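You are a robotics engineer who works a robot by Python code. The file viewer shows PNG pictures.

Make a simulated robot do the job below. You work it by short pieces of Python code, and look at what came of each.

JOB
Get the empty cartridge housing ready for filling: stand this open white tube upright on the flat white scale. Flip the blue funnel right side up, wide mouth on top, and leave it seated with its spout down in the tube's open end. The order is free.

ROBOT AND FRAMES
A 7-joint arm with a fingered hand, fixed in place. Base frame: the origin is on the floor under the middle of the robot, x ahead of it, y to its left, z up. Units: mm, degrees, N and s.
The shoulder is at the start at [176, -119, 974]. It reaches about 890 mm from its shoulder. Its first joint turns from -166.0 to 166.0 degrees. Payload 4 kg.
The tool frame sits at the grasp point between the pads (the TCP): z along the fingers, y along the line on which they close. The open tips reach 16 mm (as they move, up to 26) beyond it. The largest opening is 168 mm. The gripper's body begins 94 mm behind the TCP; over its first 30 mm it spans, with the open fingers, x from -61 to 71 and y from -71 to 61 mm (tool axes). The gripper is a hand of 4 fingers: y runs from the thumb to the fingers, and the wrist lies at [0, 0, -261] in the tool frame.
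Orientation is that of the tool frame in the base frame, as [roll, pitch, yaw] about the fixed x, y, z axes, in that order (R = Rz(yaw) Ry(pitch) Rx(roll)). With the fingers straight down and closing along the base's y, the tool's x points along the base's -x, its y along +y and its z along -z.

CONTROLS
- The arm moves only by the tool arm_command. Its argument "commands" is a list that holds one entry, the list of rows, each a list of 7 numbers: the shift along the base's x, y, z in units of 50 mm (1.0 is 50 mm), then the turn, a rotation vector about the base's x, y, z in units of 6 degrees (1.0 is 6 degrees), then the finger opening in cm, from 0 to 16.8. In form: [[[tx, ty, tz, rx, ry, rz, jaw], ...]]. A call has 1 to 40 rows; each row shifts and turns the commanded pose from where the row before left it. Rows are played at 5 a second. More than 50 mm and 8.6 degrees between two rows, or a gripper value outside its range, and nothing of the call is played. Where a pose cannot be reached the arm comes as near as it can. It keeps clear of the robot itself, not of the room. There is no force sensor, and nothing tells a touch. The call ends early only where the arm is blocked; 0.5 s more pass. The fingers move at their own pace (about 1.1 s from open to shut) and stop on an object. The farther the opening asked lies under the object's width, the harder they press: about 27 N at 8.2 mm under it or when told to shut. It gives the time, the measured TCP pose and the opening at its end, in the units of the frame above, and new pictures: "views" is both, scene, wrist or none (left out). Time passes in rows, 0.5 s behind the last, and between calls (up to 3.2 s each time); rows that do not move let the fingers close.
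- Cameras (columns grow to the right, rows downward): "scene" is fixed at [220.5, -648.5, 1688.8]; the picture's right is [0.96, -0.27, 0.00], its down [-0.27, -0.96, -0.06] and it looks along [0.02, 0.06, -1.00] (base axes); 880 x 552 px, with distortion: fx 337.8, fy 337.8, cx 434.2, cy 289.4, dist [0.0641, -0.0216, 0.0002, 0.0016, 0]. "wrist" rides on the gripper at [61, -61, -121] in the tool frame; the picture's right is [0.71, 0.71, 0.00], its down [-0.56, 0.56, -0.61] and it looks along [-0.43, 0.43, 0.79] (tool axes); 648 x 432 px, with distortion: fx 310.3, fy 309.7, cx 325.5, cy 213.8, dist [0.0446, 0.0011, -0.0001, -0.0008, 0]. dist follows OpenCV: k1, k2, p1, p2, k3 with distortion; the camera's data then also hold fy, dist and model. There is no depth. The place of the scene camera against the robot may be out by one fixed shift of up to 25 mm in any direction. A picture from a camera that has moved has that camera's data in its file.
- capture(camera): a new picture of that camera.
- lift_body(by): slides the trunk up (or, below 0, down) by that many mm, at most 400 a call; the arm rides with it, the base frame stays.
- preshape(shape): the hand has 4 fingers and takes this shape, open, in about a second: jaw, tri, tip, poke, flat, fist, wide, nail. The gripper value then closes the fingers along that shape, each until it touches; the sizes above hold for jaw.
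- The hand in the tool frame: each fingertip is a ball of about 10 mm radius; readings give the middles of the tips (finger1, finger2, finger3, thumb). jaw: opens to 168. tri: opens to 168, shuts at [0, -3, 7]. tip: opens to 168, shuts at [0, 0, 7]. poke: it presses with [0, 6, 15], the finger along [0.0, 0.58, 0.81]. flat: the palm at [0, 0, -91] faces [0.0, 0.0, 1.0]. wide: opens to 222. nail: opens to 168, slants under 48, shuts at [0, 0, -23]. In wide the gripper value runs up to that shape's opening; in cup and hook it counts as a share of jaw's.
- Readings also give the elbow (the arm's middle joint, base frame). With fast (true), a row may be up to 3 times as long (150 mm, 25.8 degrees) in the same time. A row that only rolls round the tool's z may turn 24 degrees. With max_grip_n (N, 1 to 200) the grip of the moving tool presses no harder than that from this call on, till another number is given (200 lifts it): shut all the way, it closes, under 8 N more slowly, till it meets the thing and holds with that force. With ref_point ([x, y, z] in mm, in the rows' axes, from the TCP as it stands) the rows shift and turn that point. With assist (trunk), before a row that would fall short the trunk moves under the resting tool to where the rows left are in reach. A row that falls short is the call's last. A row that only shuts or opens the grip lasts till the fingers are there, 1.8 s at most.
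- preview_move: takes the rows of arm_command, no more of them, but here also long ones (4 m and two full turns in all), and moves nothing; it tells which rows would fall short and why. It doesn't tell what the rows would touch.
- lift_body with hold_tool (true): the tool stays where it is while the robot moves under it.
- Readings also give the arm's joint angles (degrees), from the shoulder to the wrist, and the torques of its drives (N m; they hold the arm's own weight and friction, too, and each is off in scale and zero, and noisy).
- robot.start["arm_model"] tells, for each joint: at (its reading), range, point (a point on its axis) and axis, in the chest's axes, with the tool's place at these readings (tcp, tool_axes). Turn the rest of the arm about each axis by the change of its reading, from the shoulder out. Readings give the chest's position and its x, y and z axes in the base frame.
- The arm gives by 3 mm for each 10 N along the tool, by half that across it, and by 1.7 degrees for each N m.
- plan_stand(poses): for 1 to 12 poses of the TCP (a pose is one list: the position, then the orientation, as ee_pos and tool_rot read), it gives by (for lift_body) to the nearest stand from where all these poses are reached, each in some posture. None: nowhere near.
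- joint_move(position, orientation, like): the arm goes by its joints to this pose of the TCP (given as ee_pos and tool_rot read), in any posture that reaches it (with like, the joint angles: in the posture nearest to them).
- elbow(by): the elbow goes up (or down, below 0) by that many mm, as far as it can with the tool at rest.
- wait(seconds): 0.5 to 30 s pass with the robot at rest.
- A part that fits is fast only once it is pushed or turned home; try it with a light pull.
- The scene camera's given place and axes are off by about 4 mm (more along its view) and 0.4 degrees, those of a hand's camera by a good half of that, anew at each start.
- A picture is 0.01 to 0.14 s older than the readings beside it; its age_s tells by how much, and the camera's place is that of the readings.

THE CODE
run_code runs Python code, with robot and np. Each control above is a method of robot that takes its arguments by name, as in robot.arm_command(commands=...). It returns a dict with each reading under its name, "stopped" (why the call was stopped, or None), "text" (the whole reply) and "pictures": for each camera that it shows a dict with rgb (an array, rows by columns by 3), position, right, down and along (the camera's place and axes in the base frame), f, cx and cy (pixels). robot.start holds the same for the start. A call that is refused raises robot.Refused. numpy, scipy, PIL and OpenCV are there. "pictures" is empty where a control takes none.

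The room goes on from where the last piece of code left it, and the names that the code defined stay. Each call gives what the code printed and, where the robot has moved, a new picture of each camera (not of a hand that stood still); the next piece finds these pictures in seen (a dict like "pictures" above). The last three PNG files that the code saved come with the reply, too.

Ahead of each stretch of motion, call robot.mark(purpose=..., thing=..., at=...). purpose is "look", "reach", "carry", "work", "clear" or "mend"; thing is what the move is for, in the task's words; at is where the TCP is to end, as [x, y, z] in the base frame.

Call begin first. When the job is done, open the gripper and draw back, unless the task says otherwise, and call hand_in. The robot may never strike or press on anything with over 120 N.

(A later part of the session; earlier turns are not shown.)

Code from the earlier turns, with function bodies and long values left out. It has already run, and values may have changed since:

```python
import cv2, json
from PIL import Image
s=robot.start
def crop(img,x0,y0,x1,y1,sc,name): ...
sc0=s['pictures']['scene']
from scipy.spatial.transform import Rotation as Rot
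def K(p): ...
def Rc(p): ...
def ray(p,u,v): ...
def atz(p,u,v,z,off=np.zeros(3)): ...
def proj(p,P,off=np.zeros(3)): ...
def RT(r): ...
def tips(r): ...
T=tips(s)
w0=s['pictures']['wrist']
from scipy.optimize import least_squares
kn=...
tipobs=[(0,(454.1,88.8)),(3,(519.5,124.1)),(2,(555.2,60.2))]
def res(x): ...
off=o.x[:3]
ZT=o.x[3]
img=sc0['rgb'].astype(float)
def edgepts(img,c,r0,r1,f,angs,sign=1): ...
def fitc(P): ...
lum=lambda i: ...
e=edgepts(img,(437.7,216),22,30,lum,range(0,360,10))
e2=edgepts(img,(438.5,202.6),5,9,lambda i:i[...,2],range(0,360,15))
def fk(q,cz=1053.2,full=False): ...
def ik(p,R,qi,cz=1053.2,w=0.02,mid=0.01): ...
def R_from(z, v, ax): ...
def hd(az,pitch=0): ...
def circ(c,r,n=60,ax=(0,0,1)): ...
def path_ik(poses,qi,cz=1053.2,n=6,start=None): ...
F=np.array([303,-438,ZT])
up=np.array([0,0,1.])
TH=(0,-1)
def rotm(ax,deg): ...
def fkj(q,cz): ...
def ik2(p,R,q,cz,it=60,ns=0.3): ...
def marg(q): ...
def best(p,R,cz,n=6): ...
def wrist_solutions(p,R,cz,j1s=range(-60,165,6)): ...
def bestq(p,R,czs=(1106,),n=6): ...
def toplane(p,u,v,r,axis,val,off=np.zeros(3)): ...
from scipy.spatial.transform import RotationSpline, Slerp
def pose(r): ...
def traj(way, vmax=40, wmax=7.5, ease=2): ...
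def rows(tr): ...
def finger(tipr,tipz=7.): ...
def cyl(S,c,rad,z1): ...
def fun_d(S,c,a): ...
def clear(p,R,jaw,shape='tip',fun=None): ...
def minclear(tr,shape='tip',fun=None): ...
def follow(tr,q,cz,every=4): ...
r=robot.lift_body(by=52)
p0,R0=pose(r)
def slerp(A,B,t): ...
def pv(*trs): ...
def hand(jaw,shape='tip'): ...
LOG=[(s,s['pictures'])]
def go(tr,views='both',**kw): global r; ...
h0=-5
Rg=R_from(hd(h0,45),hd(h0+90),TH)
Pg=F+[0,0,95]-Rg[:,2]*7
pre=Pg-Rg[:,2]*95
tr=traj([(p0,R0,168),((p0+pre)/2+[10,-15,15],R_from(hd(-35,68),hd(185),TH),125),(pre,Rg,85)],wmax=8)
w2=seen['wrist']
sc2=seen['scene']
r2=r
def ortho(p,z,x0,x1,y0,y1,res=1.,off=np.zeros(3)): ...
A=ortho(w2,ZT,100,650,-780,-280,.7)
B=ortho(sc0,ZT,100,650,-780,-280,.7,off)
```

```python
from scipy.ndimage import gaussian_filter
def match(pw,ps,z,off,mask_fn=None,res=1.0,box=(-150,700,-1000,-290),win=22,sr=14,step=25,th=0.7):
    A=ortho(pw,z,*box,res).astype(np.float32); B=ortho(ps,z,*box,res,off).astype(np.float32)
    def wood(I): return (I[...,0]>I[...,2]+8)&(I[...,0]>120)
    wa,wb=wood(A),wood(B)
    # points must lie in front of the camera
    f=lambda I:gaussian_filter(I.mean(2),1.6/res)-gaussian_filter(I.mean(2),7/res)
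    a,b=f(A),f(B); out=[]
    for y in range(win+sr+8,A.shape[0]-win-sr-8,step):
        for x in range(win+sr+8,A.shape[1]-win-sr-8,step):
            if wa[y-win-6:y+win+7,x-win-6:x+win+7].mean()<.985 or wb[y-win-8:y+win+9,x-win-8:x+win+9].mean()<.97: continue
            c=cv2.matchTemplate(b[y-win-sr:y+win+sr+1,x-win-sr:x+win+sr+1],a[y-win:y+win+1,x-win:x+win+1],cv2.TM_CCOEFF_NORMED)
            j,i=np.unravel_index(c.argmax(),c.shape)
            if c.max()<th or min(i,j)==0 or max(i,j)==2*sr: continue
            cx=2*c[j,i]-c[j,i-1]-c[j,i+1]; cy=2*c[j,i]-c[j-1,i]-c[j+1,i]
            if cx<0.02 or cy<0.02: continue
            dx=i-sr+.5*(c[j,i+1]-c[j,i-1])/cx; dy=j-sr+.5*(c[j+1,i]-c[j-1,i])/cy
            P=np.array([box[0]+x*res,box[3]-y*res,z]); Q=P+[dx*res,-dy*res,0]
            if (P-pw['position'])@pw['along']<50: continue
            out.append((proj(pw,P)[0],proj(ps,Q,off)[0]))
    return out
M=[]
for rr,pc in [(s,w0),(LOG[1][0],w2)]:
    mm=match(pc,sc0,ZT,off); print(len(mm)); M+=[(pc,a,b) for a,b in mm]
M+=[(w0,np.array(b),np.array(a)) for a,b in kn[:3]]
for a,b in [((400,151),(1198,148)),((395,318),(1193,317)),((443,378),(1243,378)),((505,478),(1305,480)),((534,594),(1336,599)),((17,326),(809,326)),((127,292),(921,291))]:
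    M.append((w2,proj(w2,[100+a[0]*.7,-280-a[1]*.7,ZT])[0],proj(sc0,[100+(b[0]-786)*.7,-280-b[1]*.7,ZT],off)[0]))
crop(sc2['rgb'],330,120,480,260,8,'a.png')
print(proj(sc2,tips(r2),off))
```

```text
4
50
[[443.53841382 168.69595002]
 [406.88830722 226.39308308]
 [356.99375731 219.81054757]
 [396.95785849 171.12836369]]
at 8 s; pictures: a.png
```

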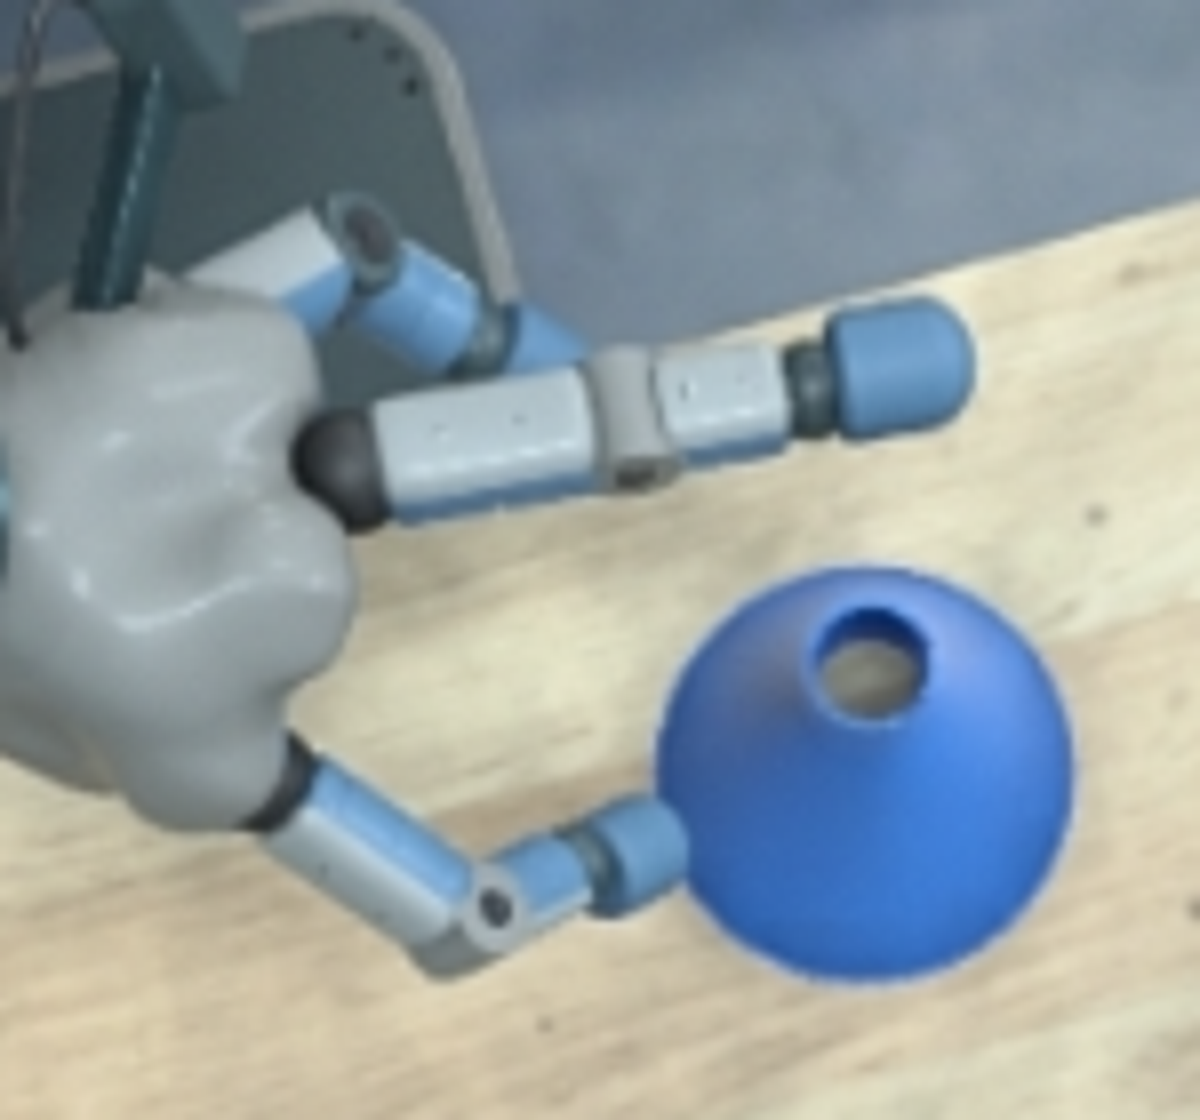

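```python
TO=[(T[i],np.array(a)) for i,a in tipobs]+[(tips(r2)[0],np.array([444.9,165.0])),(tips(r2)[1],np.array([410.1,225.5]))]
def adj(p,dp,dr,local):
    q=dict(p); R=Rc(p); R2=Rot.from_rotvec(np.radians(dr)).as_matrix()@R
    q['right'],q['down'],q['along']=R2; q['position']=p['position']+(R.T@dp if local else dp); return q
def solveBA():
    def res(x):
        S=adj(sc0,x[0:3],x[3:6],False); out=[]; cache={}
        for pc,a,b in M:
            if id(pc) not in cache: cache[id(pc)]=adj(pc,x[6:9],x[9:12],True)
            out+=list((proj(S,atz(cache[id(pc)],*a,x[12]))[0]-b)/0.7)
        for P,a in TO: out+=list((proj(S,P)[0]-a)/1.0)
        return np.r_[out,x[0:3]/13,x[3:6]/0.3,x[6:9]/1.8,x[9:12]/0.18]
    o=least_squares(res,X,loss='soft_l1'); C=np.linalg.inv(o.jac.T@o.jac)
    print(o.x.round(2),np.sqrt(np.diag(C)).round(2),'rms',np.sqrt(np.mean(o.fun**2)).round(2),o.fun[-12-2*len(TO):].round(1)); return o.x
X=np.r_[off,np.zeros(9),ZT]; X=solveBA()
SC=lambda p:adj(p,X[0:3],X[3:6],False); WC=lambda p:adj(p,X[6:9],X[9:12],True)
ZT=X[12]
print('mouth scene',fitc([atz(SC(sc0),*q,ZT+1) for q in e]) if False else '')
iw=w2['rgb'].astype(float); redf=lambda i:i[...,0]
e=edgepts(img,(437.7,216),22,30,redf,range(0,360,10))
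ew=edgepts(iw,(274,146),50,68,redf,list(range(20,165,6))+list(range(250,305,6)))
es=edgepts(iw,(327,126),15,28,redf,range(-110,90,8))
esi=edgepts(iw,(327,126),13,22,lambda i:i[...,2],range(0,360,10))
print('mouth',fitc([atz(SC(sc0),*q,ZT+1) for q in e]),fitc([atz(WC(w2),*q,ZT+1) for q in ew]))
for h in (90,95,100,105,110): print(h,'scene in',fitc([atz(SC(sc0),*q,ZT+h) for q in e2]),'wrist out',fitc([atz(WC(w2),*q,ZT+h) for q in es]),'in',fitc([atz(WC(w2),*q,ZT+h) for q in esi]))
```

```text
[ 10.52   1.47  -9.05  -0.14  -0.19  -0.02   1.06  -1.97  -2.99  -0.14  -0.19  -0.03 904.52] [3.43 3.69 4.38 0.27 0.25 0.16 1.22 1.5  1.94 0.2  0.13 0.14 3.3 ] rms 0.38 [ 0.5 -0.5 -1.2 -0.7 -0.7 -0.3  0.7  1.9 -1.7 -0.5  0.8  0.1 -0.7 -0.5 -0.6 -0.1  0.6 -1.1 -1.7 -0.8 -1.1 -0.2]
mouth scene 
mouth (array([ 300. , -439.5]), np.float64(60.9), np.float64(0.27)) (array([ 301.4, -440.3]), np.float64(60.4), np.float64(0.7))
90 scene in (array([ 301.7, -436.4]), np.float64(14.4), np.float64(0.25)) wrist out (array([ 305.4, -443.4]), np.float64(16.8), np.float64(0.76)) in (array([ 305.9, -443.6]), np.float64(15.1), np.float64(0.06))
95 scene in (array([ 301.2, -437.9]), np.float64(14.3), np.float64(0.25)) wrist out (array([ 302.7, -441.5]), np.float64(16.4), np.float64(0.74)) in (array([ 303.2, -441.8]), np.float64(14.7), np.float64(0.06))
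100 scene in (array([ 300.7, -439.5]), np.float64(14.2), np.float64(0.25)) wrist out (array([ 300.1, -439.7]), np.float64(16.0), np.float64(0.72)) in (array([ 300.6, -439.9]), np.float64(14.3), np.float64(0.06))
105 scene in (array([ 300.2, -441. ]), np.float64(14.1), np.float64(0.25)) wrist out (array([ 297.4, -437.8]), np.float64(15.6), np.float64(0.71)) in (array([ 297.9, -438.1]), np.float64(14.0), np.float64(0.05))
110 scene in (array([ 299.7, -442.5]), np.float64(14.0), np.float64(0.25)) wrist out (array([ 294.8, -436. ]), np.float64(15.2), np.float64(0.69)) in (array([ 295.2, -436.2]), np.float64(13.6), np.float64(0.05))
at 8 s; pictures: none, as the robot has not moved
```

```python
F=np.array([300.5,-439.8,ZT]); off=X[:3]
p=WC(w2); d=ray(p,200+850/7-.5,70+400/7-.5); o_=p['position']-F
tt=np.roots([d[:2]@d[:2],2*d[:2]@o_[:2],o_[:2]@o_[:2]-14.3**2]); print('spout base h',(o_[2]+d[2]*tt).round(1))
FP=dict(R=60.6,Hc=72,H=99.5,rs=16.3)
p0,R0=pose(r)
Rg=R_from(hd(-5,46),hd(85),TH); Pg=F+[0,0,90]-Rg[:,2]*7
tr=traj([(p0,R0,85),(Pg,Rg,60)],vmax=25)
print(len(tr),minclear(tr,fun=(F,up)))
go(tr);
```

```text
spout base h [ 68.5 114.2]
7 {'table': (6, 6), 'tube': (256, 0), 'jug': (130, 2), 'box': (198, 6), 'funnel': (13, 6)}
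time: 9.7
ee_pos: [297.2, -439.4, 999.6]
tool_rot: [179.9, -44.0, -4.8]
gripper_width: 59.1
shape: tip
fingertips: [[124.7, 0.7, -12.6], [0.3, 39.1, 7.0], [-123.8, -0.3, -12.3], [-0.8, -40.3, 6.6]]
joint angles: [78.4, 19.9, 6.1, 134.6, -52.7, 29.1, 27.8]
joint torques: [-0.77, 0.13, -8.63, -5.37, -1.34, -0.53, 0.1]
elbow: [85.4, -224.9, 1363.2]
joints allow a turn about the tool's z of: [140.0, -210.0]
trunk travel left (down, up): [-589.0, 1.0]
chest position: [-0.2, 0.4, 1105.0]
chest axes: [[1.0, 0.0, 0.0001], [0.0, 1.0, 0.0], [-0.0001, 0.0, 1.0]]
err [ 1.5 -0.   0. ] [-0.1  0.   0.1]
at 10 s; pictures: scene, wrist
```

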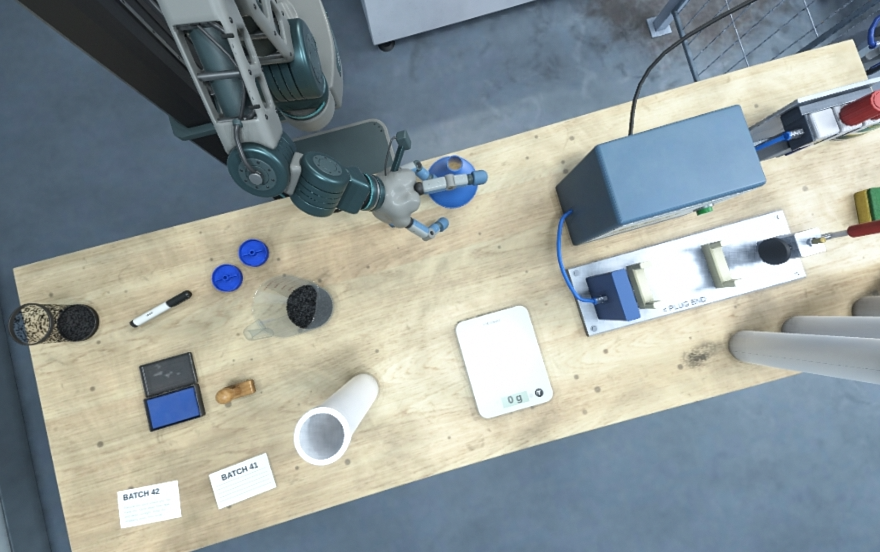

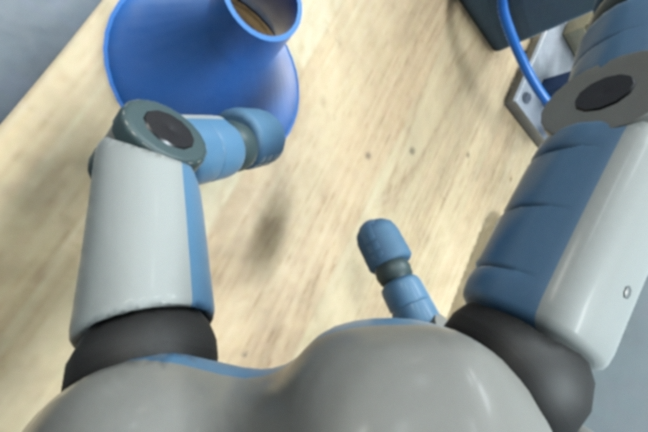

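```python
r3=r; sc3=seen['scene']; w3=seen['wrist']
c1=robot.capture(camera='scene'); c2=robot.capture(camera='wrist'); print(c1['text'],c2['text'])
sc3b=c1['pictures']['scene']; w3b=c2['pictures']['wrist']
crop(sc3b['rgb'],370,120,510,260,8,'a.png'); crop(w3b['rgb'],0,0,648,432,2,'b.png')
print(atz(SC(sc3b),452,182,ZT), proj(SC(sc3b),tips(r3)), tips(r3))
print(np.abs(sc3b['rgb'].astype(int)-sc3['rgb'])[150:215,420:490].mean(),np.abs(sc3b['rgb'].astype(int)-sc3['rgb'])[300:400,420:490].mean())
print(np.round(rows(tr),2))
```

```text
taken taken
[ 353.99397771 -370.75109091  904.51694522] [[482.92382913 178.07878507]
 [442.89559233 222.47129296]
 [394.2364855  222.25467277]
 [435.16738117 185.12028846]] [[ 377.80751152 -446.8491959  1095.28844531]
 [ 298.94053259 -478.79596897  994.82211601]
 [ 199.97100175 -430.91285442  922.44878316]
 [ 304.61514205 -399.59245297  994.24604184]]
0.8183150183150183 0.6879047619047619
[[ 0.11 -0.01 -0.12  0.    0.01 -0.    8.29]
 [ 0.22 -0.02 -0.24  0.    0.02 -0.01  7.88]
 [ 0.33 -0.03 -0.36  0.    0.04 -0.01  7.25]
 [ 0.33 -0.03 -0.36  0.    0.04 -0.01  6.63]
 [ 0.22 -0.02 -0.24  0.    0.02 -0.01  6.21]
 [ 0.11 -0.01 -0.12  0.    0.01 -0.    6.  ]]
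at 10 s; pictures: a.png, b.png
```

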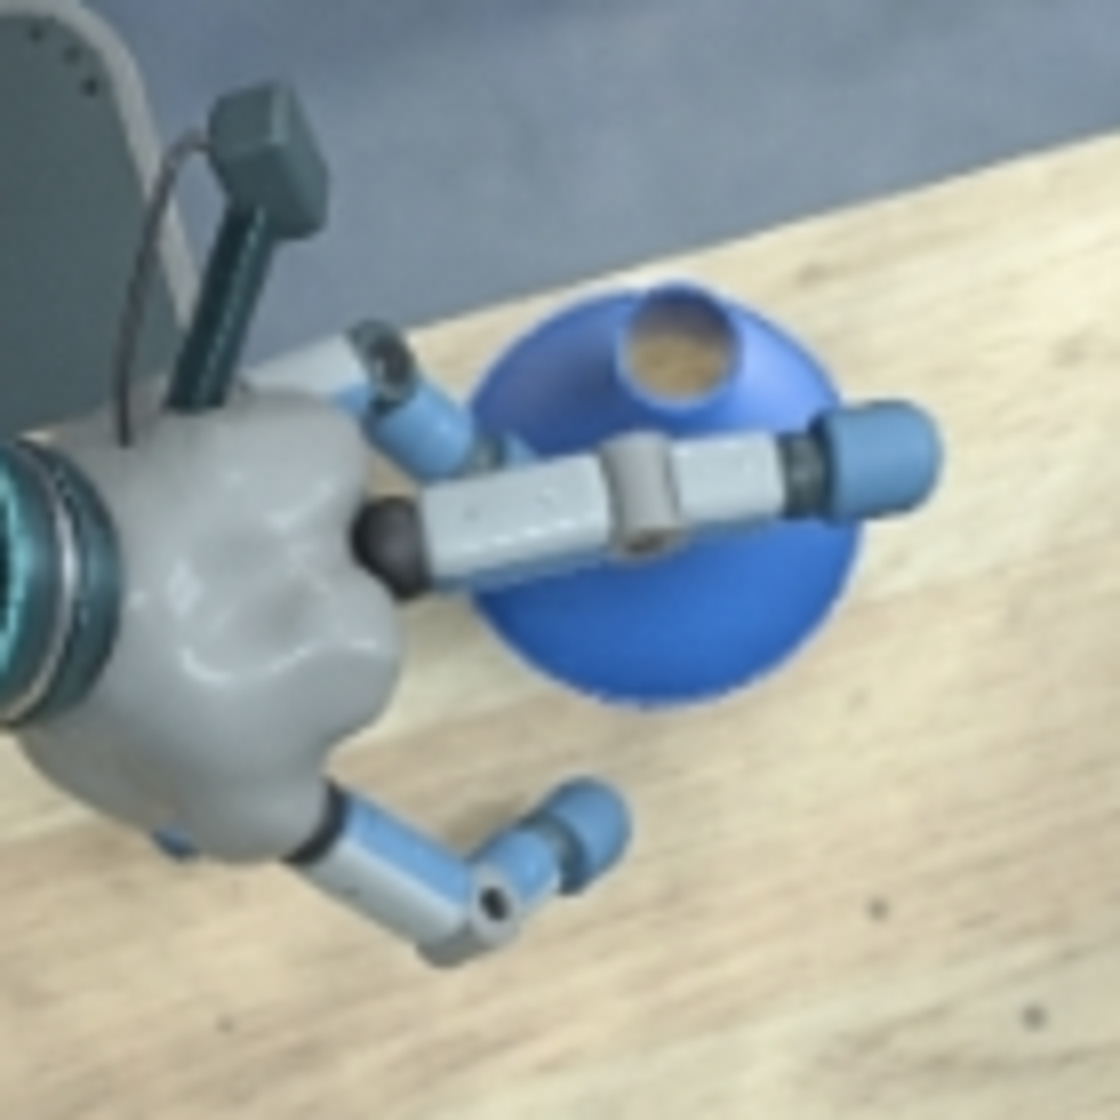

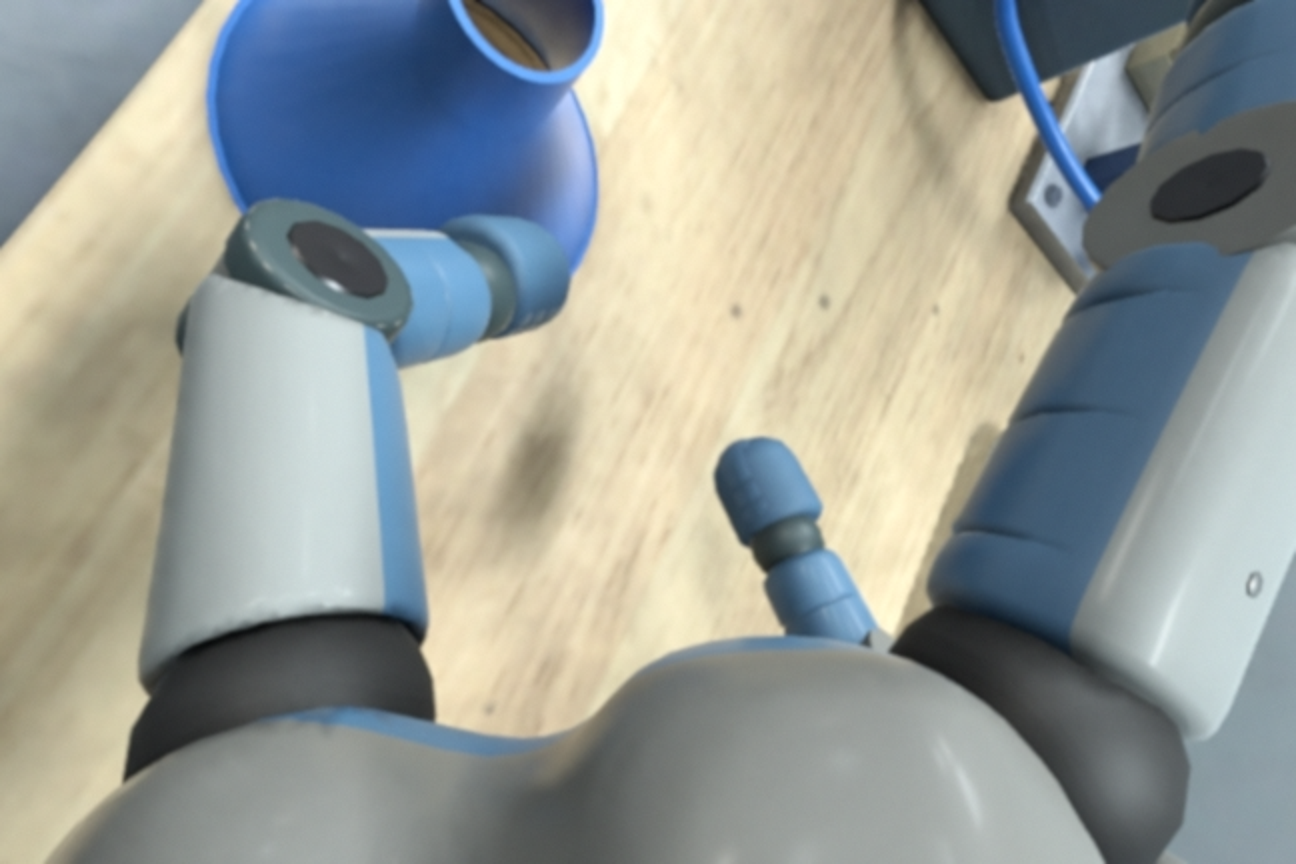

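```python
img3=sc3b['rgb'].astype(float); iw3=w3b['rgb'].astype(float)
e=edgepts(img3,(452.5,182),22,30,redf,list(range(15,150,8))+list(range(205,255,8))+list(range(295,330,8)))
print('scene mouth',fitc([atz(SC(sc3b),*q,ZT+1) for q in e]))
pts=[(210,70),(208,100),(218,160),(238,203),(232,8),(597,170),(590,130),(575,92),(590,235),(576,268)]
print('wrist mouth',fitc([atz(WC(w3b),u/2-.25,v/2-.25,ZT+1) for u,v in pts]))
es=edgepts(iw3,(264,0),28,46,lambda i:i[...,2],range(5,175,8))
for h in (95,99.5,104): print(h,fitc([atz(WC(w3b),*q,ZT+h) for q in es]),atz(SC(sc3b),370+680/8-.5,120+346/8-.5,ZT+h).round(1))
```

```text
scene mouth (array([ 352.8, -369.9]), np.float64(61.0), np.float64(0.46))
wrist mouth (array([ 353.3, -371.4]), np.float64(60.8), np.float64(0.13))
95 (array([ 356.2, -371.2]), np.float64(15.1), np.float64(0.03)) [ 354.6 -367.7  999.5]
99.5 (array([ 353. , -371.3]), np.float64(14.6), np.float64(0.03)) [ 353.8 -369.5 1004. ]
104 (array([ 349.7, -371.4]), np.float64(14.1), np.float64(0.03)) [ 353.  -371.4 1008.5]
at 10 s; pictures: none, as the robot has not moved
```

```python
F=np.array([353.1,-371.2,ZT])
p0,R0=pose(r)
Rg=R_from(hd(-5,46),hd(85),TH); Pg=F+[0,0,90]-Rg[:,2]*7
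tr=traj([(p0,R0,60),(np.array([303,-392,1016.]),Rg,64),(np.array([326,-371,1014.]),Rg,64),(Pg,Rg,60)],vmax=22)
print(len(tr),minclear(tr,fun=(F,up)),[round(clear(*t,fun=(F,up))['funnel']) for t in tr])
az=200; Re=R_from(hd(az,57),hd(az-90),TH); Pe=np.array([325,-445,ZT+75])-Re[:,2]*7
tr3=traj([(Pg,Rg,34),((Pg+Pe)/2+[0,0,35],slerp(Rg,Re,.5),34),(Pe,Re,34)])
t_=pv(tr,tr3); print(t_)
if 'every row' in t_:
    robot.mark(purpose="reach",thing="blue funnel",at=Pg.round().tolist())
    go(tr);
```

```text
9 {'table': (6, 8), 'tube': (258, 0), 'jug': (134, 0), 'box': (154, 8), 'funnel': (13, 8)} [28, 26, 21, 18, 20, 20, 16, 13, 13]
every row is in reach

time: 11.9
ee_pos: [347.3, -371.6, 1000.8]
tool_rot: [-179.9, -44.2, -5.2]
gripper_width: 59.6
shape: tip
fingertips: [[123.6, 0.3, -12.1], [0.4, 39.5, 6.5], [-123.8, -0.3, -12.3], [-0.8, -40.3, 6.6]]
joint angles: [61.0, 38.0, -4.1, 146.6, -52.1, 28.3, 26.0]
joint torques: [-0.63, 0.08, -6.18, -5.08, -1.46, -0.46, 0.13]
elbow: [138.1, -162.7, 1369.4]
joints allow a turn about the tool's z of: [150.0, -200.0]
trunk travel left (down, up): [-589.0, 1.0]
chest position: [0.3, -0.2, 1104.0]
chest axes: [[1.0, 0.0, 0.0001], [0.0, 1.0, 0.0002], [-0.0001, -0.0002, 1.0]]
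err [-1.  -0.8  1.2] [ 0.1 -0.2 -0.1]
at 12 s; pictures: scene, wrist
```

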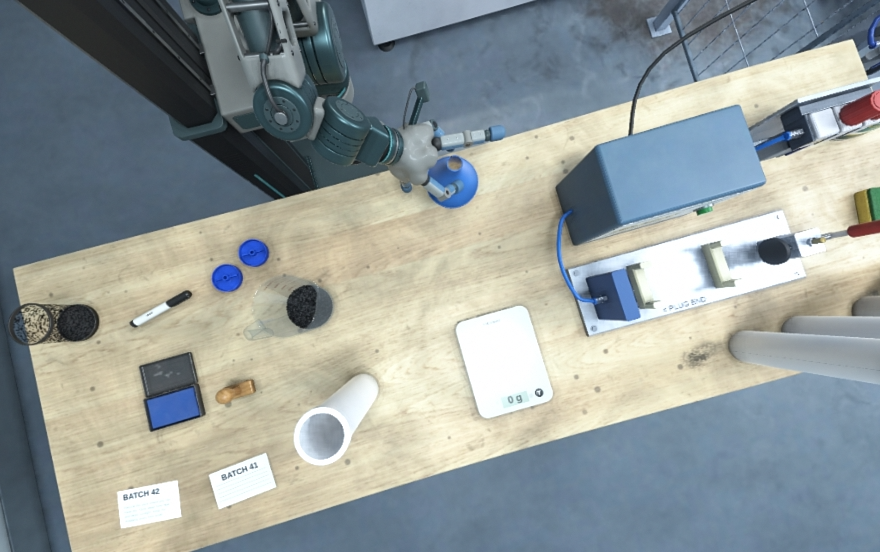

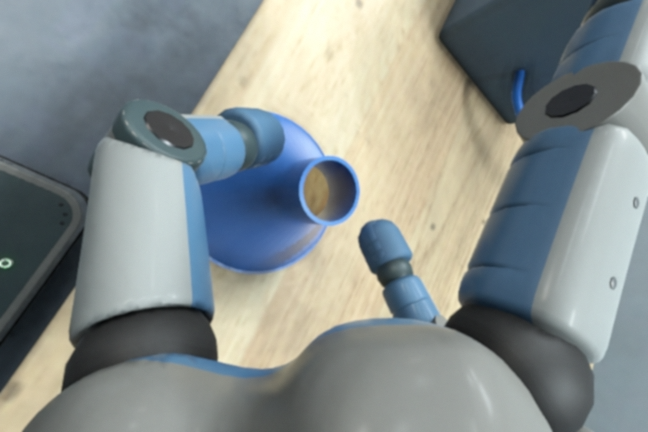

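```python
w4=seen['wrist']; iw4=w4['rgb'].astype(float)
es=edgepts(iw4,(329,190),22,38,lambda i:i[...,2],range(0,360,10))
print(fitc([atz(WC(w4),*q,ZT+99.5) for q in es]),tips(r)[[1,3]].mean(0))
go([[0.,0.,0.,0.,0.,0.,0.]],max_grip_n=20);
```

```text
(array([ 353.6, -369.5]), np.float64(14.5), np.float64(0.05)) [ 351.74164324 -371.59108962  995.96531015]
time: 13.8
ee_pos: [348.2, -369.1, 1000.6]
tool_rot: [-179.9, -44.2, -5.2]
gripper_width: 31.8
shape: tip
fingertips: [[111.9, 0.0, -3.2], [0.0, 26.2, 5.4], [-113.6, -0.1, -5.7], [-0.8, -21.8, 5.7]]
joint angles: [61.0, 38.0, -4.2, 146.8, -52.1, 28.3, 26.0]
joint torques: [-0.6, 0.08, -5.75, -5.69, -1.56, -0.51, 0.09]
elbow: [138.1, -162.7, 1369.4]
joints allow a turn about the tool's z of: [150.0, -200.0]
trunk travel left (down, up): [-589.0, 1.0]
chest position: [0.4, -0.0, 1104.0]
chest axes: [[1.0, 0.0, 0.0], [0.0, 1.0, 0.0001], [0.0, -0.0001, 1.0]]
at 14 s; pictures: scene, wrist
```

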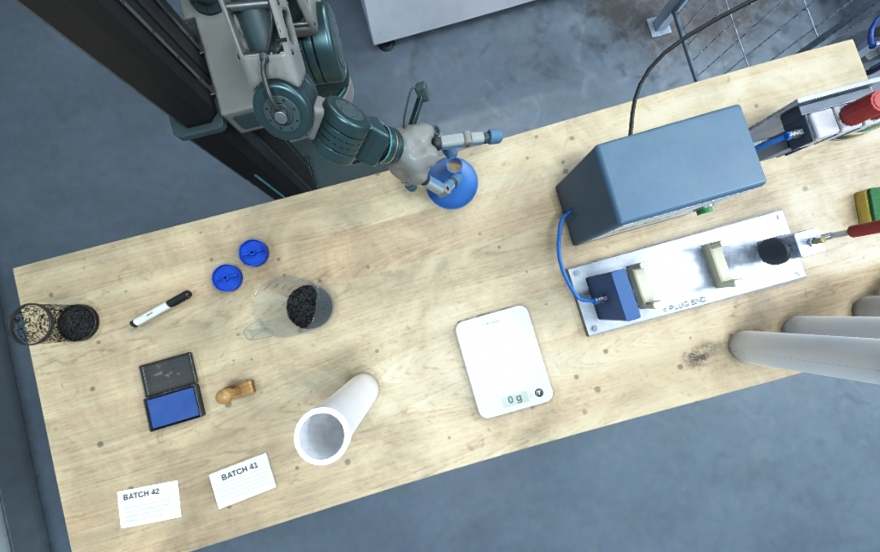

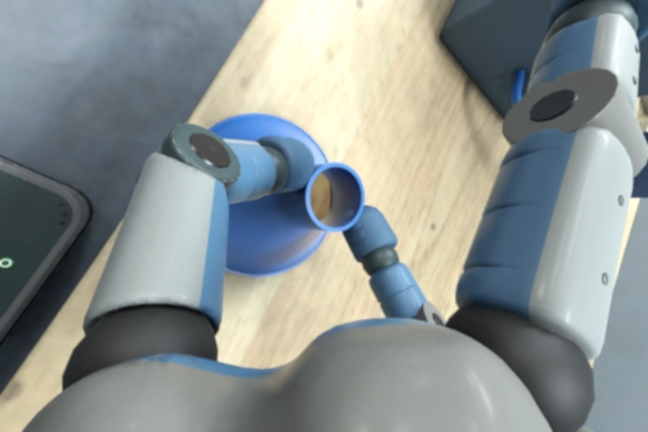

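```python
r5=r; w5=seen['wrist']; p0,R0=pose(r)
def fun_pts(c,a,hs=((0,60.6),(36,38.5),(70,16.3),(99.5,16.3))): return np.vstack([circ(c+a*h,rr,48,a) for h,rr in hs])
def fit_rings(obs,c,a,prior=0.05):
    # obs: list of (camera, pixel points, h, radius)
    def un(x):
        aa=Rot.from_rotvec(x[3:]).apply(a); return c+x[:3],aa
    def res(x):
        cc,aa=un(x); o=[]
        for cam,px,h,rad in obs:
            C=proj(cam,circ(cc+aa*h,rad,720,aa)); o+=list(np.sqrt(((np.array(px)[:,None]-C)**2).sum(2).min(1)+0.01))
        return np.r_[o,x[:3]*prior,x[3:]*prior*60]
    o=least_squares(res,np.zeros(6),x_scale=[1,1,1,.02,.02,.02],diff_step=None,loss='soft_l1'); return (*un(o.x),np.sqrt(np.mean(o.fun**2)))
def overlay(cam,rings,name,box=None,sc=3):
    H,W=cam['rgb'].shape[:2]; x0,y0,x1,y1=box or (0,0,W,H)
    im=cv2.resize(cam['rgb'][y0:y1,x0:x1],None,fx=sc,fy=sc,interpolation=cv2.INTER_CUBIC).copy()
    for P in rings:
        q=(proj(cam,P)+.5-[x0,y0])*sc
        for u in q: cv2.circle(im,(int(u[0]),int(u[1])),1,(255,0,0),-1)
    Image.fromarray(im).save(name)
iw5=w5['rgb'].astype(float)
es=edgepts(iw5,(335,197),22,38,lambda i:i[...,2],range(0,360,10)); cs,_,_=fitc([atz(WC(w5),*q,ZT+99.5) for q in es]); print(cs)
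cF=(np.r_[cs,ZT]-p0)@R0; aF=up@R0; print(cF,aF)
def fpose(p,R): return p+R@cF,R@aF
def lowest(p,R): return fun_pts(*fpose(p,R))[:,2].min()-ZT
for az in (190,200,210):
  for Pxy in [(345,-460),(310,-460)]:
    Re=R_from(hd(az,57),hd(az-90),TH); Pe=np.array([*Pxy,ZT+80])-Re[:,2]*7; Pe[2]-=lowest(Pe,Re)
    Ph=Pe+[0,0,22]
    tr3=traj([(p0,R0,0),(p0+[0,-8,25],R0,0),((p0+Pe)/2+[0,-10,48],slerp(R0,Re,.5),0),(Ph,Re,0)],vmax=30)
    m=hd(az); c,a=fpose(Pe,Re); G=c+m*(-5); G[2]=ZT+95
    R3=R_from(hd(az+180,53),up,TH)
    tr4=traj([(Ph,Re,60),(Pe-Re[:,2]*70+[0,0,20],Re,60),(G+[0,0,110],R_from(hd(az+110,70),hd(az+225),TH),60),(G-R3[:,2]*80,R3,50),(G,R3,50)],wmax=8)
    print(az,Pxy,Pe.round(),np.degrees(np.arccos(a[2])).round(),clear(Pe,Re,32)['table'].round(),len(tr3),round(min(lowest(*t[:2]) for t in tr3[2:])),pv(tr3),len(tr4),pv(tr3,tr4))
```

```text
[ 354.7 -372.2]
[-62.14358827   2.62656785  73.58728827] [ 0.6971651  -0.00125124 -0.71690952]
190 (345, -460) [ 349. -459.  991.] 77.0 18.0 15 22 would fall short: row 13 (row 13: joint 5, 6 at its end (1 is at the shoulder); short by 7.0 mm and 5.0 degrees; no clear posture reaches the last pose from here; it does with the tool turned by [11.0, -9.0, -6.0] degrees about the base axes; with assist the robot looks for a place from which the rows are in reach)
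 24 would fall short: row 13 (row 13: joint 5, 6 at its end (1 is at the shoulder); short by 7.0 mm and 5.0 degrees; another posture of the arm reaches the last pose; with assist the robot looks for a place from which the rows are in reach)

190 (310, -460) [ 314. -459.  991.] 77.0 18.0 15 22 would fall short: row 13, 14 (row 13: joint 5 at its end (1 is at the shoulder); short by 3.0 mm and 2.0 degrees; no clear posture reaches the last pose from here; it does with the tool turned by [11.0, -9.0, -6.0] degrees about the base axes; with assist the robot looks for a place from which the rows are in reach)
 24 would fall short: row 13, 14, 15, 16, 17 (row 13: joint 5 at its end (1 is at the shoulder); short by 3.0 mm and 2.0 degrees; another posture of the arm reaches the last pose; with assist the robot looks for a place from which the rows are in reach)

200 (345, -460) [ 349. -459.  991.] 77.0 18.0 15 22 every row is in reach
 24 would fall short: row 15, 16, 17 (row 15: joint 5 at its end (1 is at the shoulder); short by 12.0 mm and 0.0 degrees; another posture of the arm reaches the last pose; with assist the robot looks for a place from which the rows are in reach)

200 (310, -460) [ 314. -459.  991.] 77.0 18.0 15 22 every row is in reach
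 24 would fall short: row 16, 17 (row 16: joint 5 at its end (1 is at the shoulder); short by 17.0 mm and 0.0 degrees; another posture of the arm reaches the last pose; with assist the robot looks for a place from which the rows are in reach)

210 (345, -460) [ 348. -458.  991.] 77.0 18.0 16 22 every row is in reach
 24 would fall short: row 17, 18, 33, 34, 35 (row 17: joint 5 at its end (1 is at the shoulder); short by 4.0 mm and 0.0 degrees; another posture of the arm reaches the last pose; with assist the robot looks for a place from which the rows are in reach)

210 (310, -460) [ 313. -458.  991.] 77.0 18.0 16 22 every row is in reach
 24 would fall short: row 18, 33, 34, 35 (row 18: joint 5 at its end (1 is at the shoulder); short by 9.0 mm and 0.0 degrees; another posture of the arm reaches the last pose; with assist the robot looks for a place from which the rows are in reach)
at 14 s; pictures: scene, wrist
```

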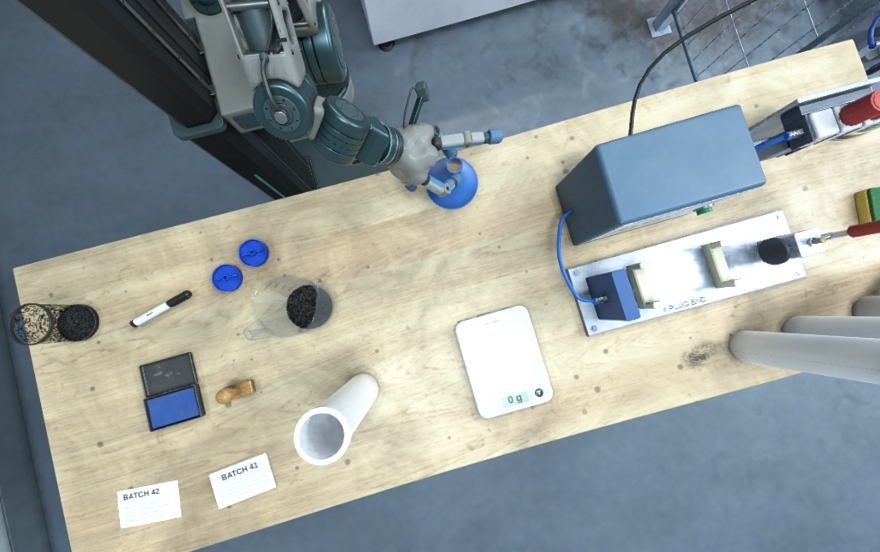

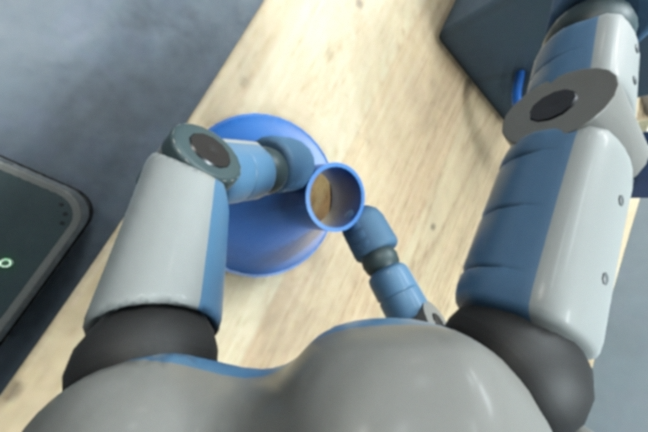

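```python
res_={}
for az,pit,Pxy in [(202,54,(315,-452)),(205,54,(300,-450)),(205,54,(320,-450))]:
    Re=R_from(hd(az,pit),hd(az-90),TH); Pe=np.array([*Pxy,ZT+80])-Re[:,2]*7; Pe[2]-=lowest(Pe,Re)
    Ph=Pe+[0,0,14]
    tr3=traj([(p0,R0,0),(p0+[0,-8,25],R0,0),((p0+Pe)/2+[0,-10,48],slerp(R0,Re,.5),0),(Ph,Re,0)],vmax=30)
    m=hd(az); c,a=fpose(Pe,Re); G=c+m*(-25); G[2]=ZT+95
    R3=R_from(hd(az+180,53),up,TH)
    tr4=traj([(Ph,Re,60),(Pe+[0,0,70],R_from(hd(az+10,65),hd(az-90),TH),60),(G+[0,0,110],R_from(hd(az+110,70),hd(az+225),TH),60),(G-R3[:,2]*80,R3,50),(G,R3,50)],wmax=8)
    print(az,Pxy,Pe.round(),np.degrees(np.arccos(a[2])).round(),clear(Pe,Re,32)['table'].round(),len(tr3),[round(lowest(*t[:2])) for t in tr3],minclear(tr3),pv(tr3,traj([(Ph,Re,0),(Pe,Re,0)])),len(tr4),pv(tr3,tr4))
    res_[(az,Pxy)]=(tr3,Pe,Re)
```

```text
202 (315, -452) [ 319. -450.  987.] 80.0 8.0 16 [0, 9, 26, 27, 24, 22, 21, 20, 21, 22, 22, 21, 19, 16, 15, 14] {'table': (7, 0), 'tube': (297, 15), 'jug': (190, 10), 'box': (121, 8)} every row is in reach
 23 would fall short: row 33, 34 (row 33: joint 5 at its end (1 is at the shoulder); short by 4.0 mm and 3.0 degrees; another posture of the arm reaches the last pose; with assist the robot looks for a place from which the rows are in reach)

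205 (300, -450) [ 304. -448.  987.] 80.0 8.0 16 [0, 9, 26, 27, 24, 22, 21, 20, 21, 22, 22, 21, 19, 17, 15, 14] {'table': (7, 0), 'tube': (288, 15), 'jug': (181, 11), 'box': (129, 7)} every row is in reach
 23 would fall short: row 33, 34 (row 33: joint 5 at its end (1 is at the shoulder); short by 9.0 mm and 7.0 degrees; another posture of the arm reaches the last pose; with assist the robot looks for a place from which the rows are in reach)

205 (320, -450) [ 324. -448.  987.] 80.0 8.0 16 [0, 9, 26, 27, 24, 22, 21, 20, 21, 22, 22, 21, 19, 17, 15, 14] {'table': (7, 0), 'tube': (299, 14), 'jug': (193, 10), 'box': (120, 8)} every row is in reach
 23 would fall short: row 33, 34 (row 33: joint 5 at its end (1 is at the shoulder); short by 10.0 mm and 7.0 degrees; another posture of the arm reaches the last pose; with assist the robot looks for a place from which the rows are in reach)
at 14 s; pictures: scene, wrist
```

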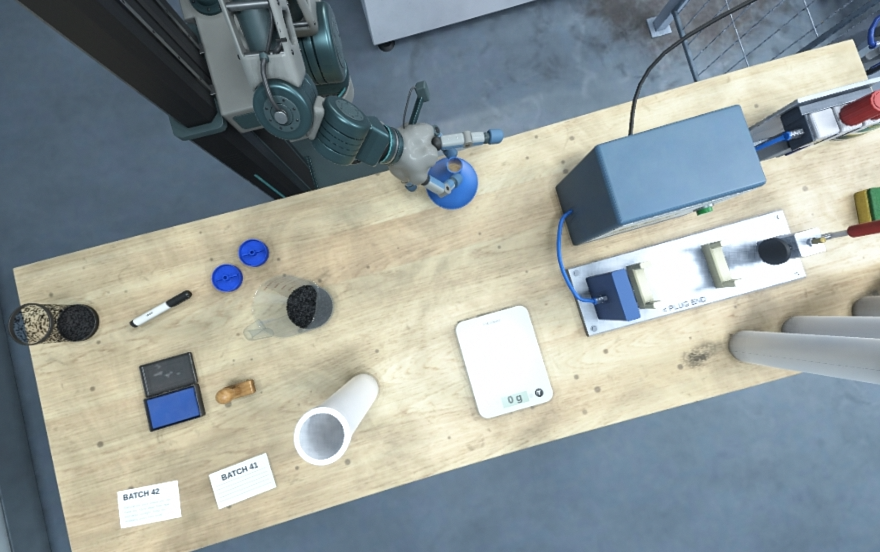

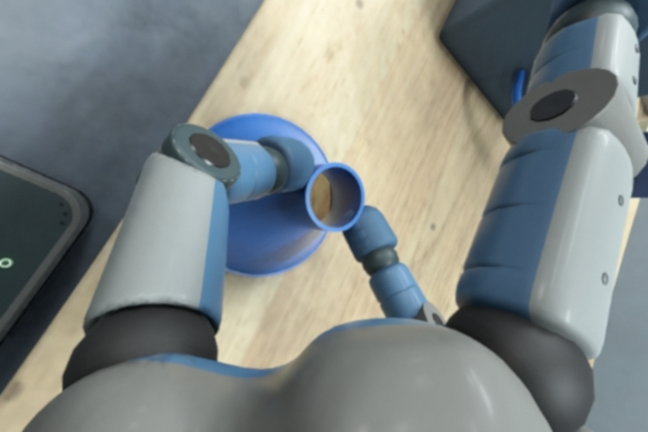

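```python
az=202; tr3,Pe,Re=res_[(202,(315,-452))]
robot.mark(purpose="work",thing="blue funnel",at=Pe.round().tolist())
go(tr3,max_grip_n=20)
p1,R1=pose(r); c,a=fpose(p1,R1)
rings=[circ(c+a*h,rr,60,a) for h,rr in ((0,60.6),(99.5,16.3))]
overlay(WC(r['pictures']['wrist']),rings,'a.png',sc=2); overlay(SC(r['pictures']['scene']),rings,'b.png',(370,130,570,280),6)
```

```text
time: 17.3
ee_pos: [319.2, -450.6, 1001.3]
tool_rot: [-179.9, 36.2, 22.0]
gripper_width: 31.8
shape: tip
fingertips: [[98.4, -0.6, 4.4], [0.0, 26.2, 5.4], [-96.6, 0.1, 4.6], [-0.8, -21.8, 5.7]]
joint angles: [37.2, -0.2, 32.9, 89.0, 71.4, 57.9, -31.7]
joint torques: [-0.31, -0.17, -14.58, -6.17, 1.15, -0.55, 0.01]
elbow: [327.6, -204.8, 1306.2]
joints allow a turn about the tool's z of: [230.0, -140.0]
trunk travel left (down, up): [-589.0, 1.0]
chest position: [0.6, -0.3, 1104.0]
chest axes: [[1.0, 0.0001, -0.0002], [-0.0001, 1.0, 0.0004], [0.0002, -0.0004, 1.0]]
err [ 0.4 -0.1  0.1] [-0.   0.2 -0.1]
at 17 s; pictures: scene, wrist, a.png, b.png
```

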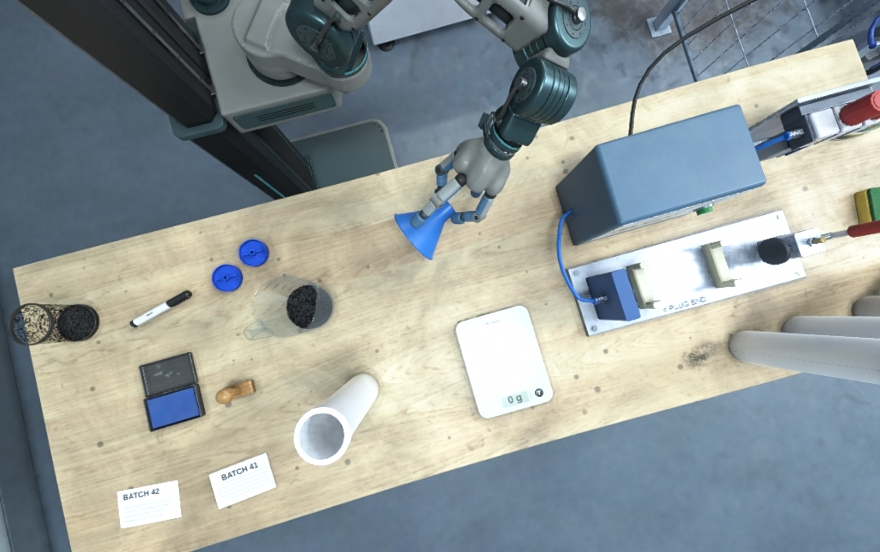

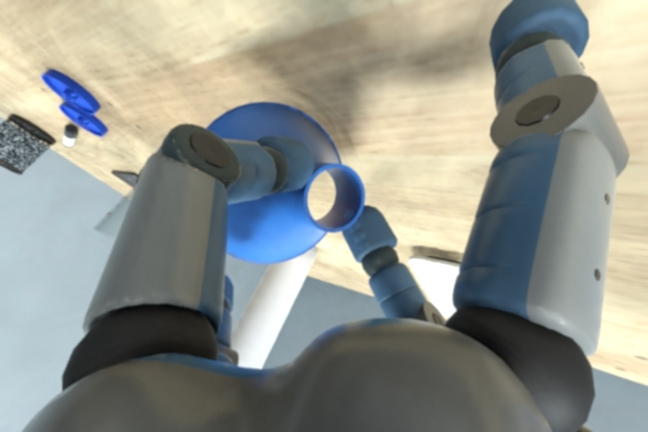

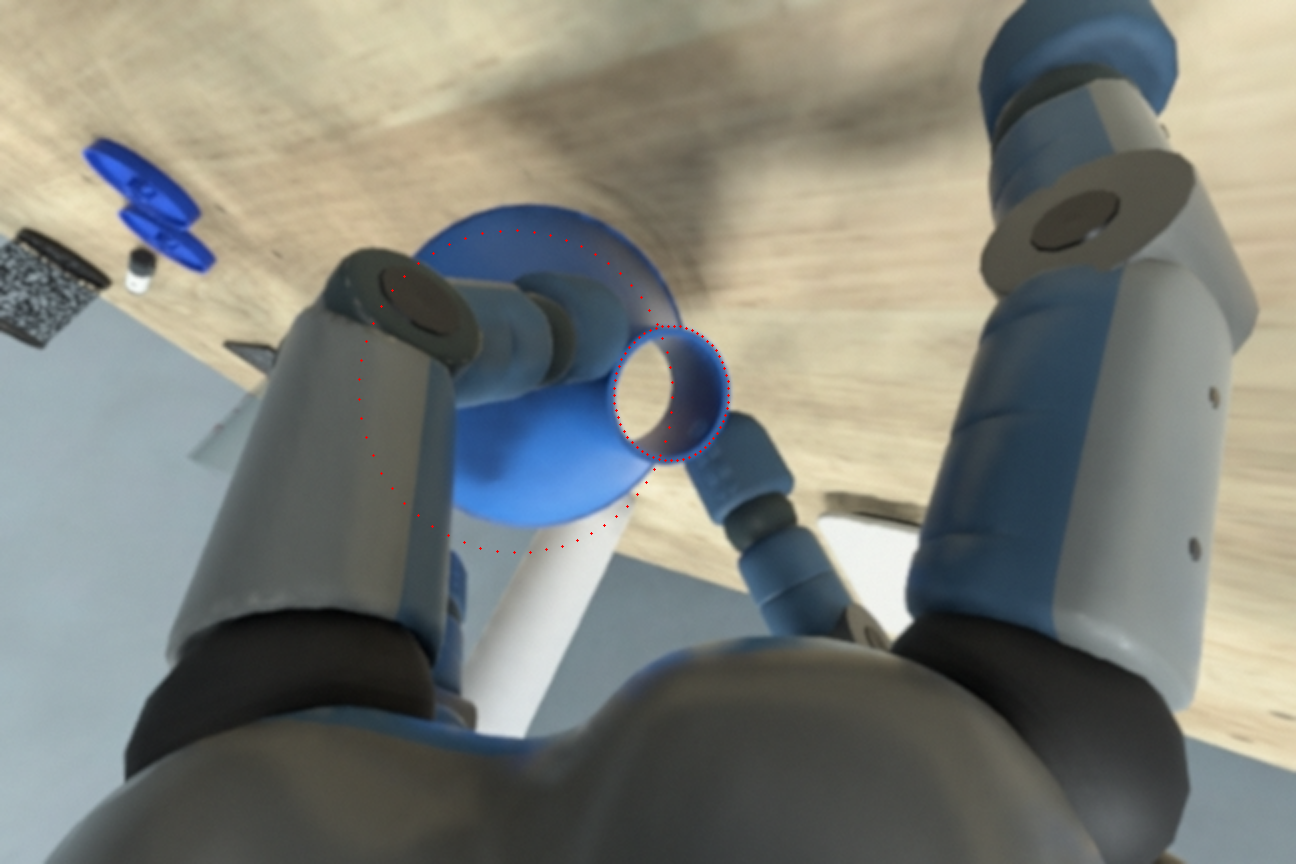

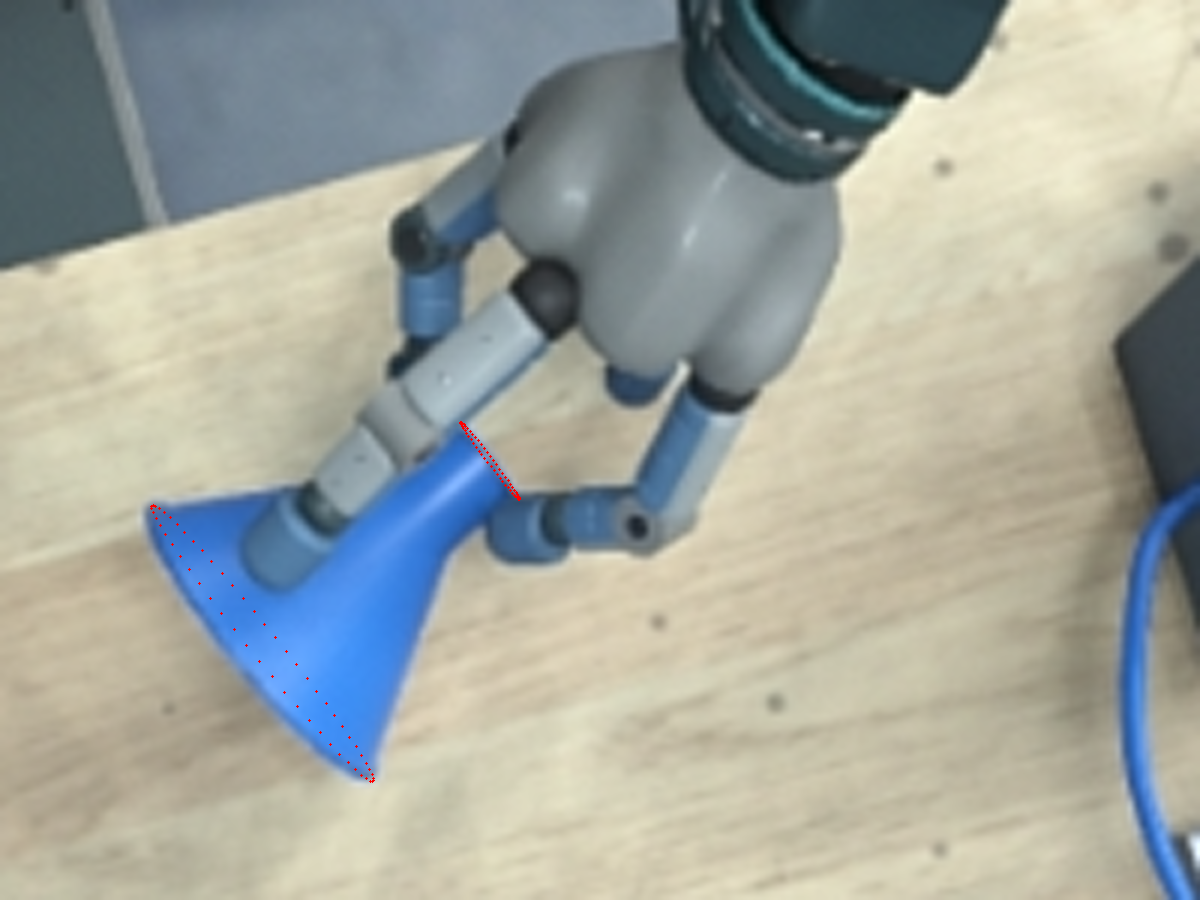

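```python
r6=r; w6=r['pictures']['wrist']; sc6=r['pictures']['scene']; iw6=w6['rgb'].astype(float)
bl=lambda i:i[...,0]-i[...,2]
rim=edgepts(iw6,(263,182),68,92,bl,list(range(55,115,5))+list(range(235,335,5)))
sp=edgepts(iw6,(335,197),26,40,bl,list(range(-80,20,8)))
spi=edgepts(iw6,(335,197),22,32,lambda i:-i[...,0],list(range(140,230,8)))
cc,aa,e_=fit_rings([(WC(w6),rim,0.5,60.8),(WC(w6),sp,99.5,16.4),(WC(w6),spi,99.5,14.5)],c,a,0.02)
print(cc.round(1),aa.round(3),e_,'phi',np.degrees(np.arccos(aa[2])),'low',fun_pts(cc,aa)[:,2].min()-ZT)
rings=[circ(cc+aa*h,rr,60,aa) for h,rr in ((0,60.6),(70,16.3),(99.5,16.3))]
overlay(WC(w6),rings,'a.png',(150,50,450,300),4); overlay(SC(sc6),rings,'b.png',(370,130,570,280),6)
print(tips(r)-[0,0,ZT])
```

```text
[ 235.6 -485.8  969.3] [0.893 0.356 0.275] 0.3949244624261604 phi 74.04385487506954 low 6.601822848177903
[[ 390.18643291 -421.26421702   35.11768217]
 [ 326.02907107 -476.08827846   92.38857537]
 [ 244.43922583 -480.90450771  150.12340965]
 [ 307.33082122 -431.87270826   92.68657589]]
at 17 s; pictures: a.png, b.png
```

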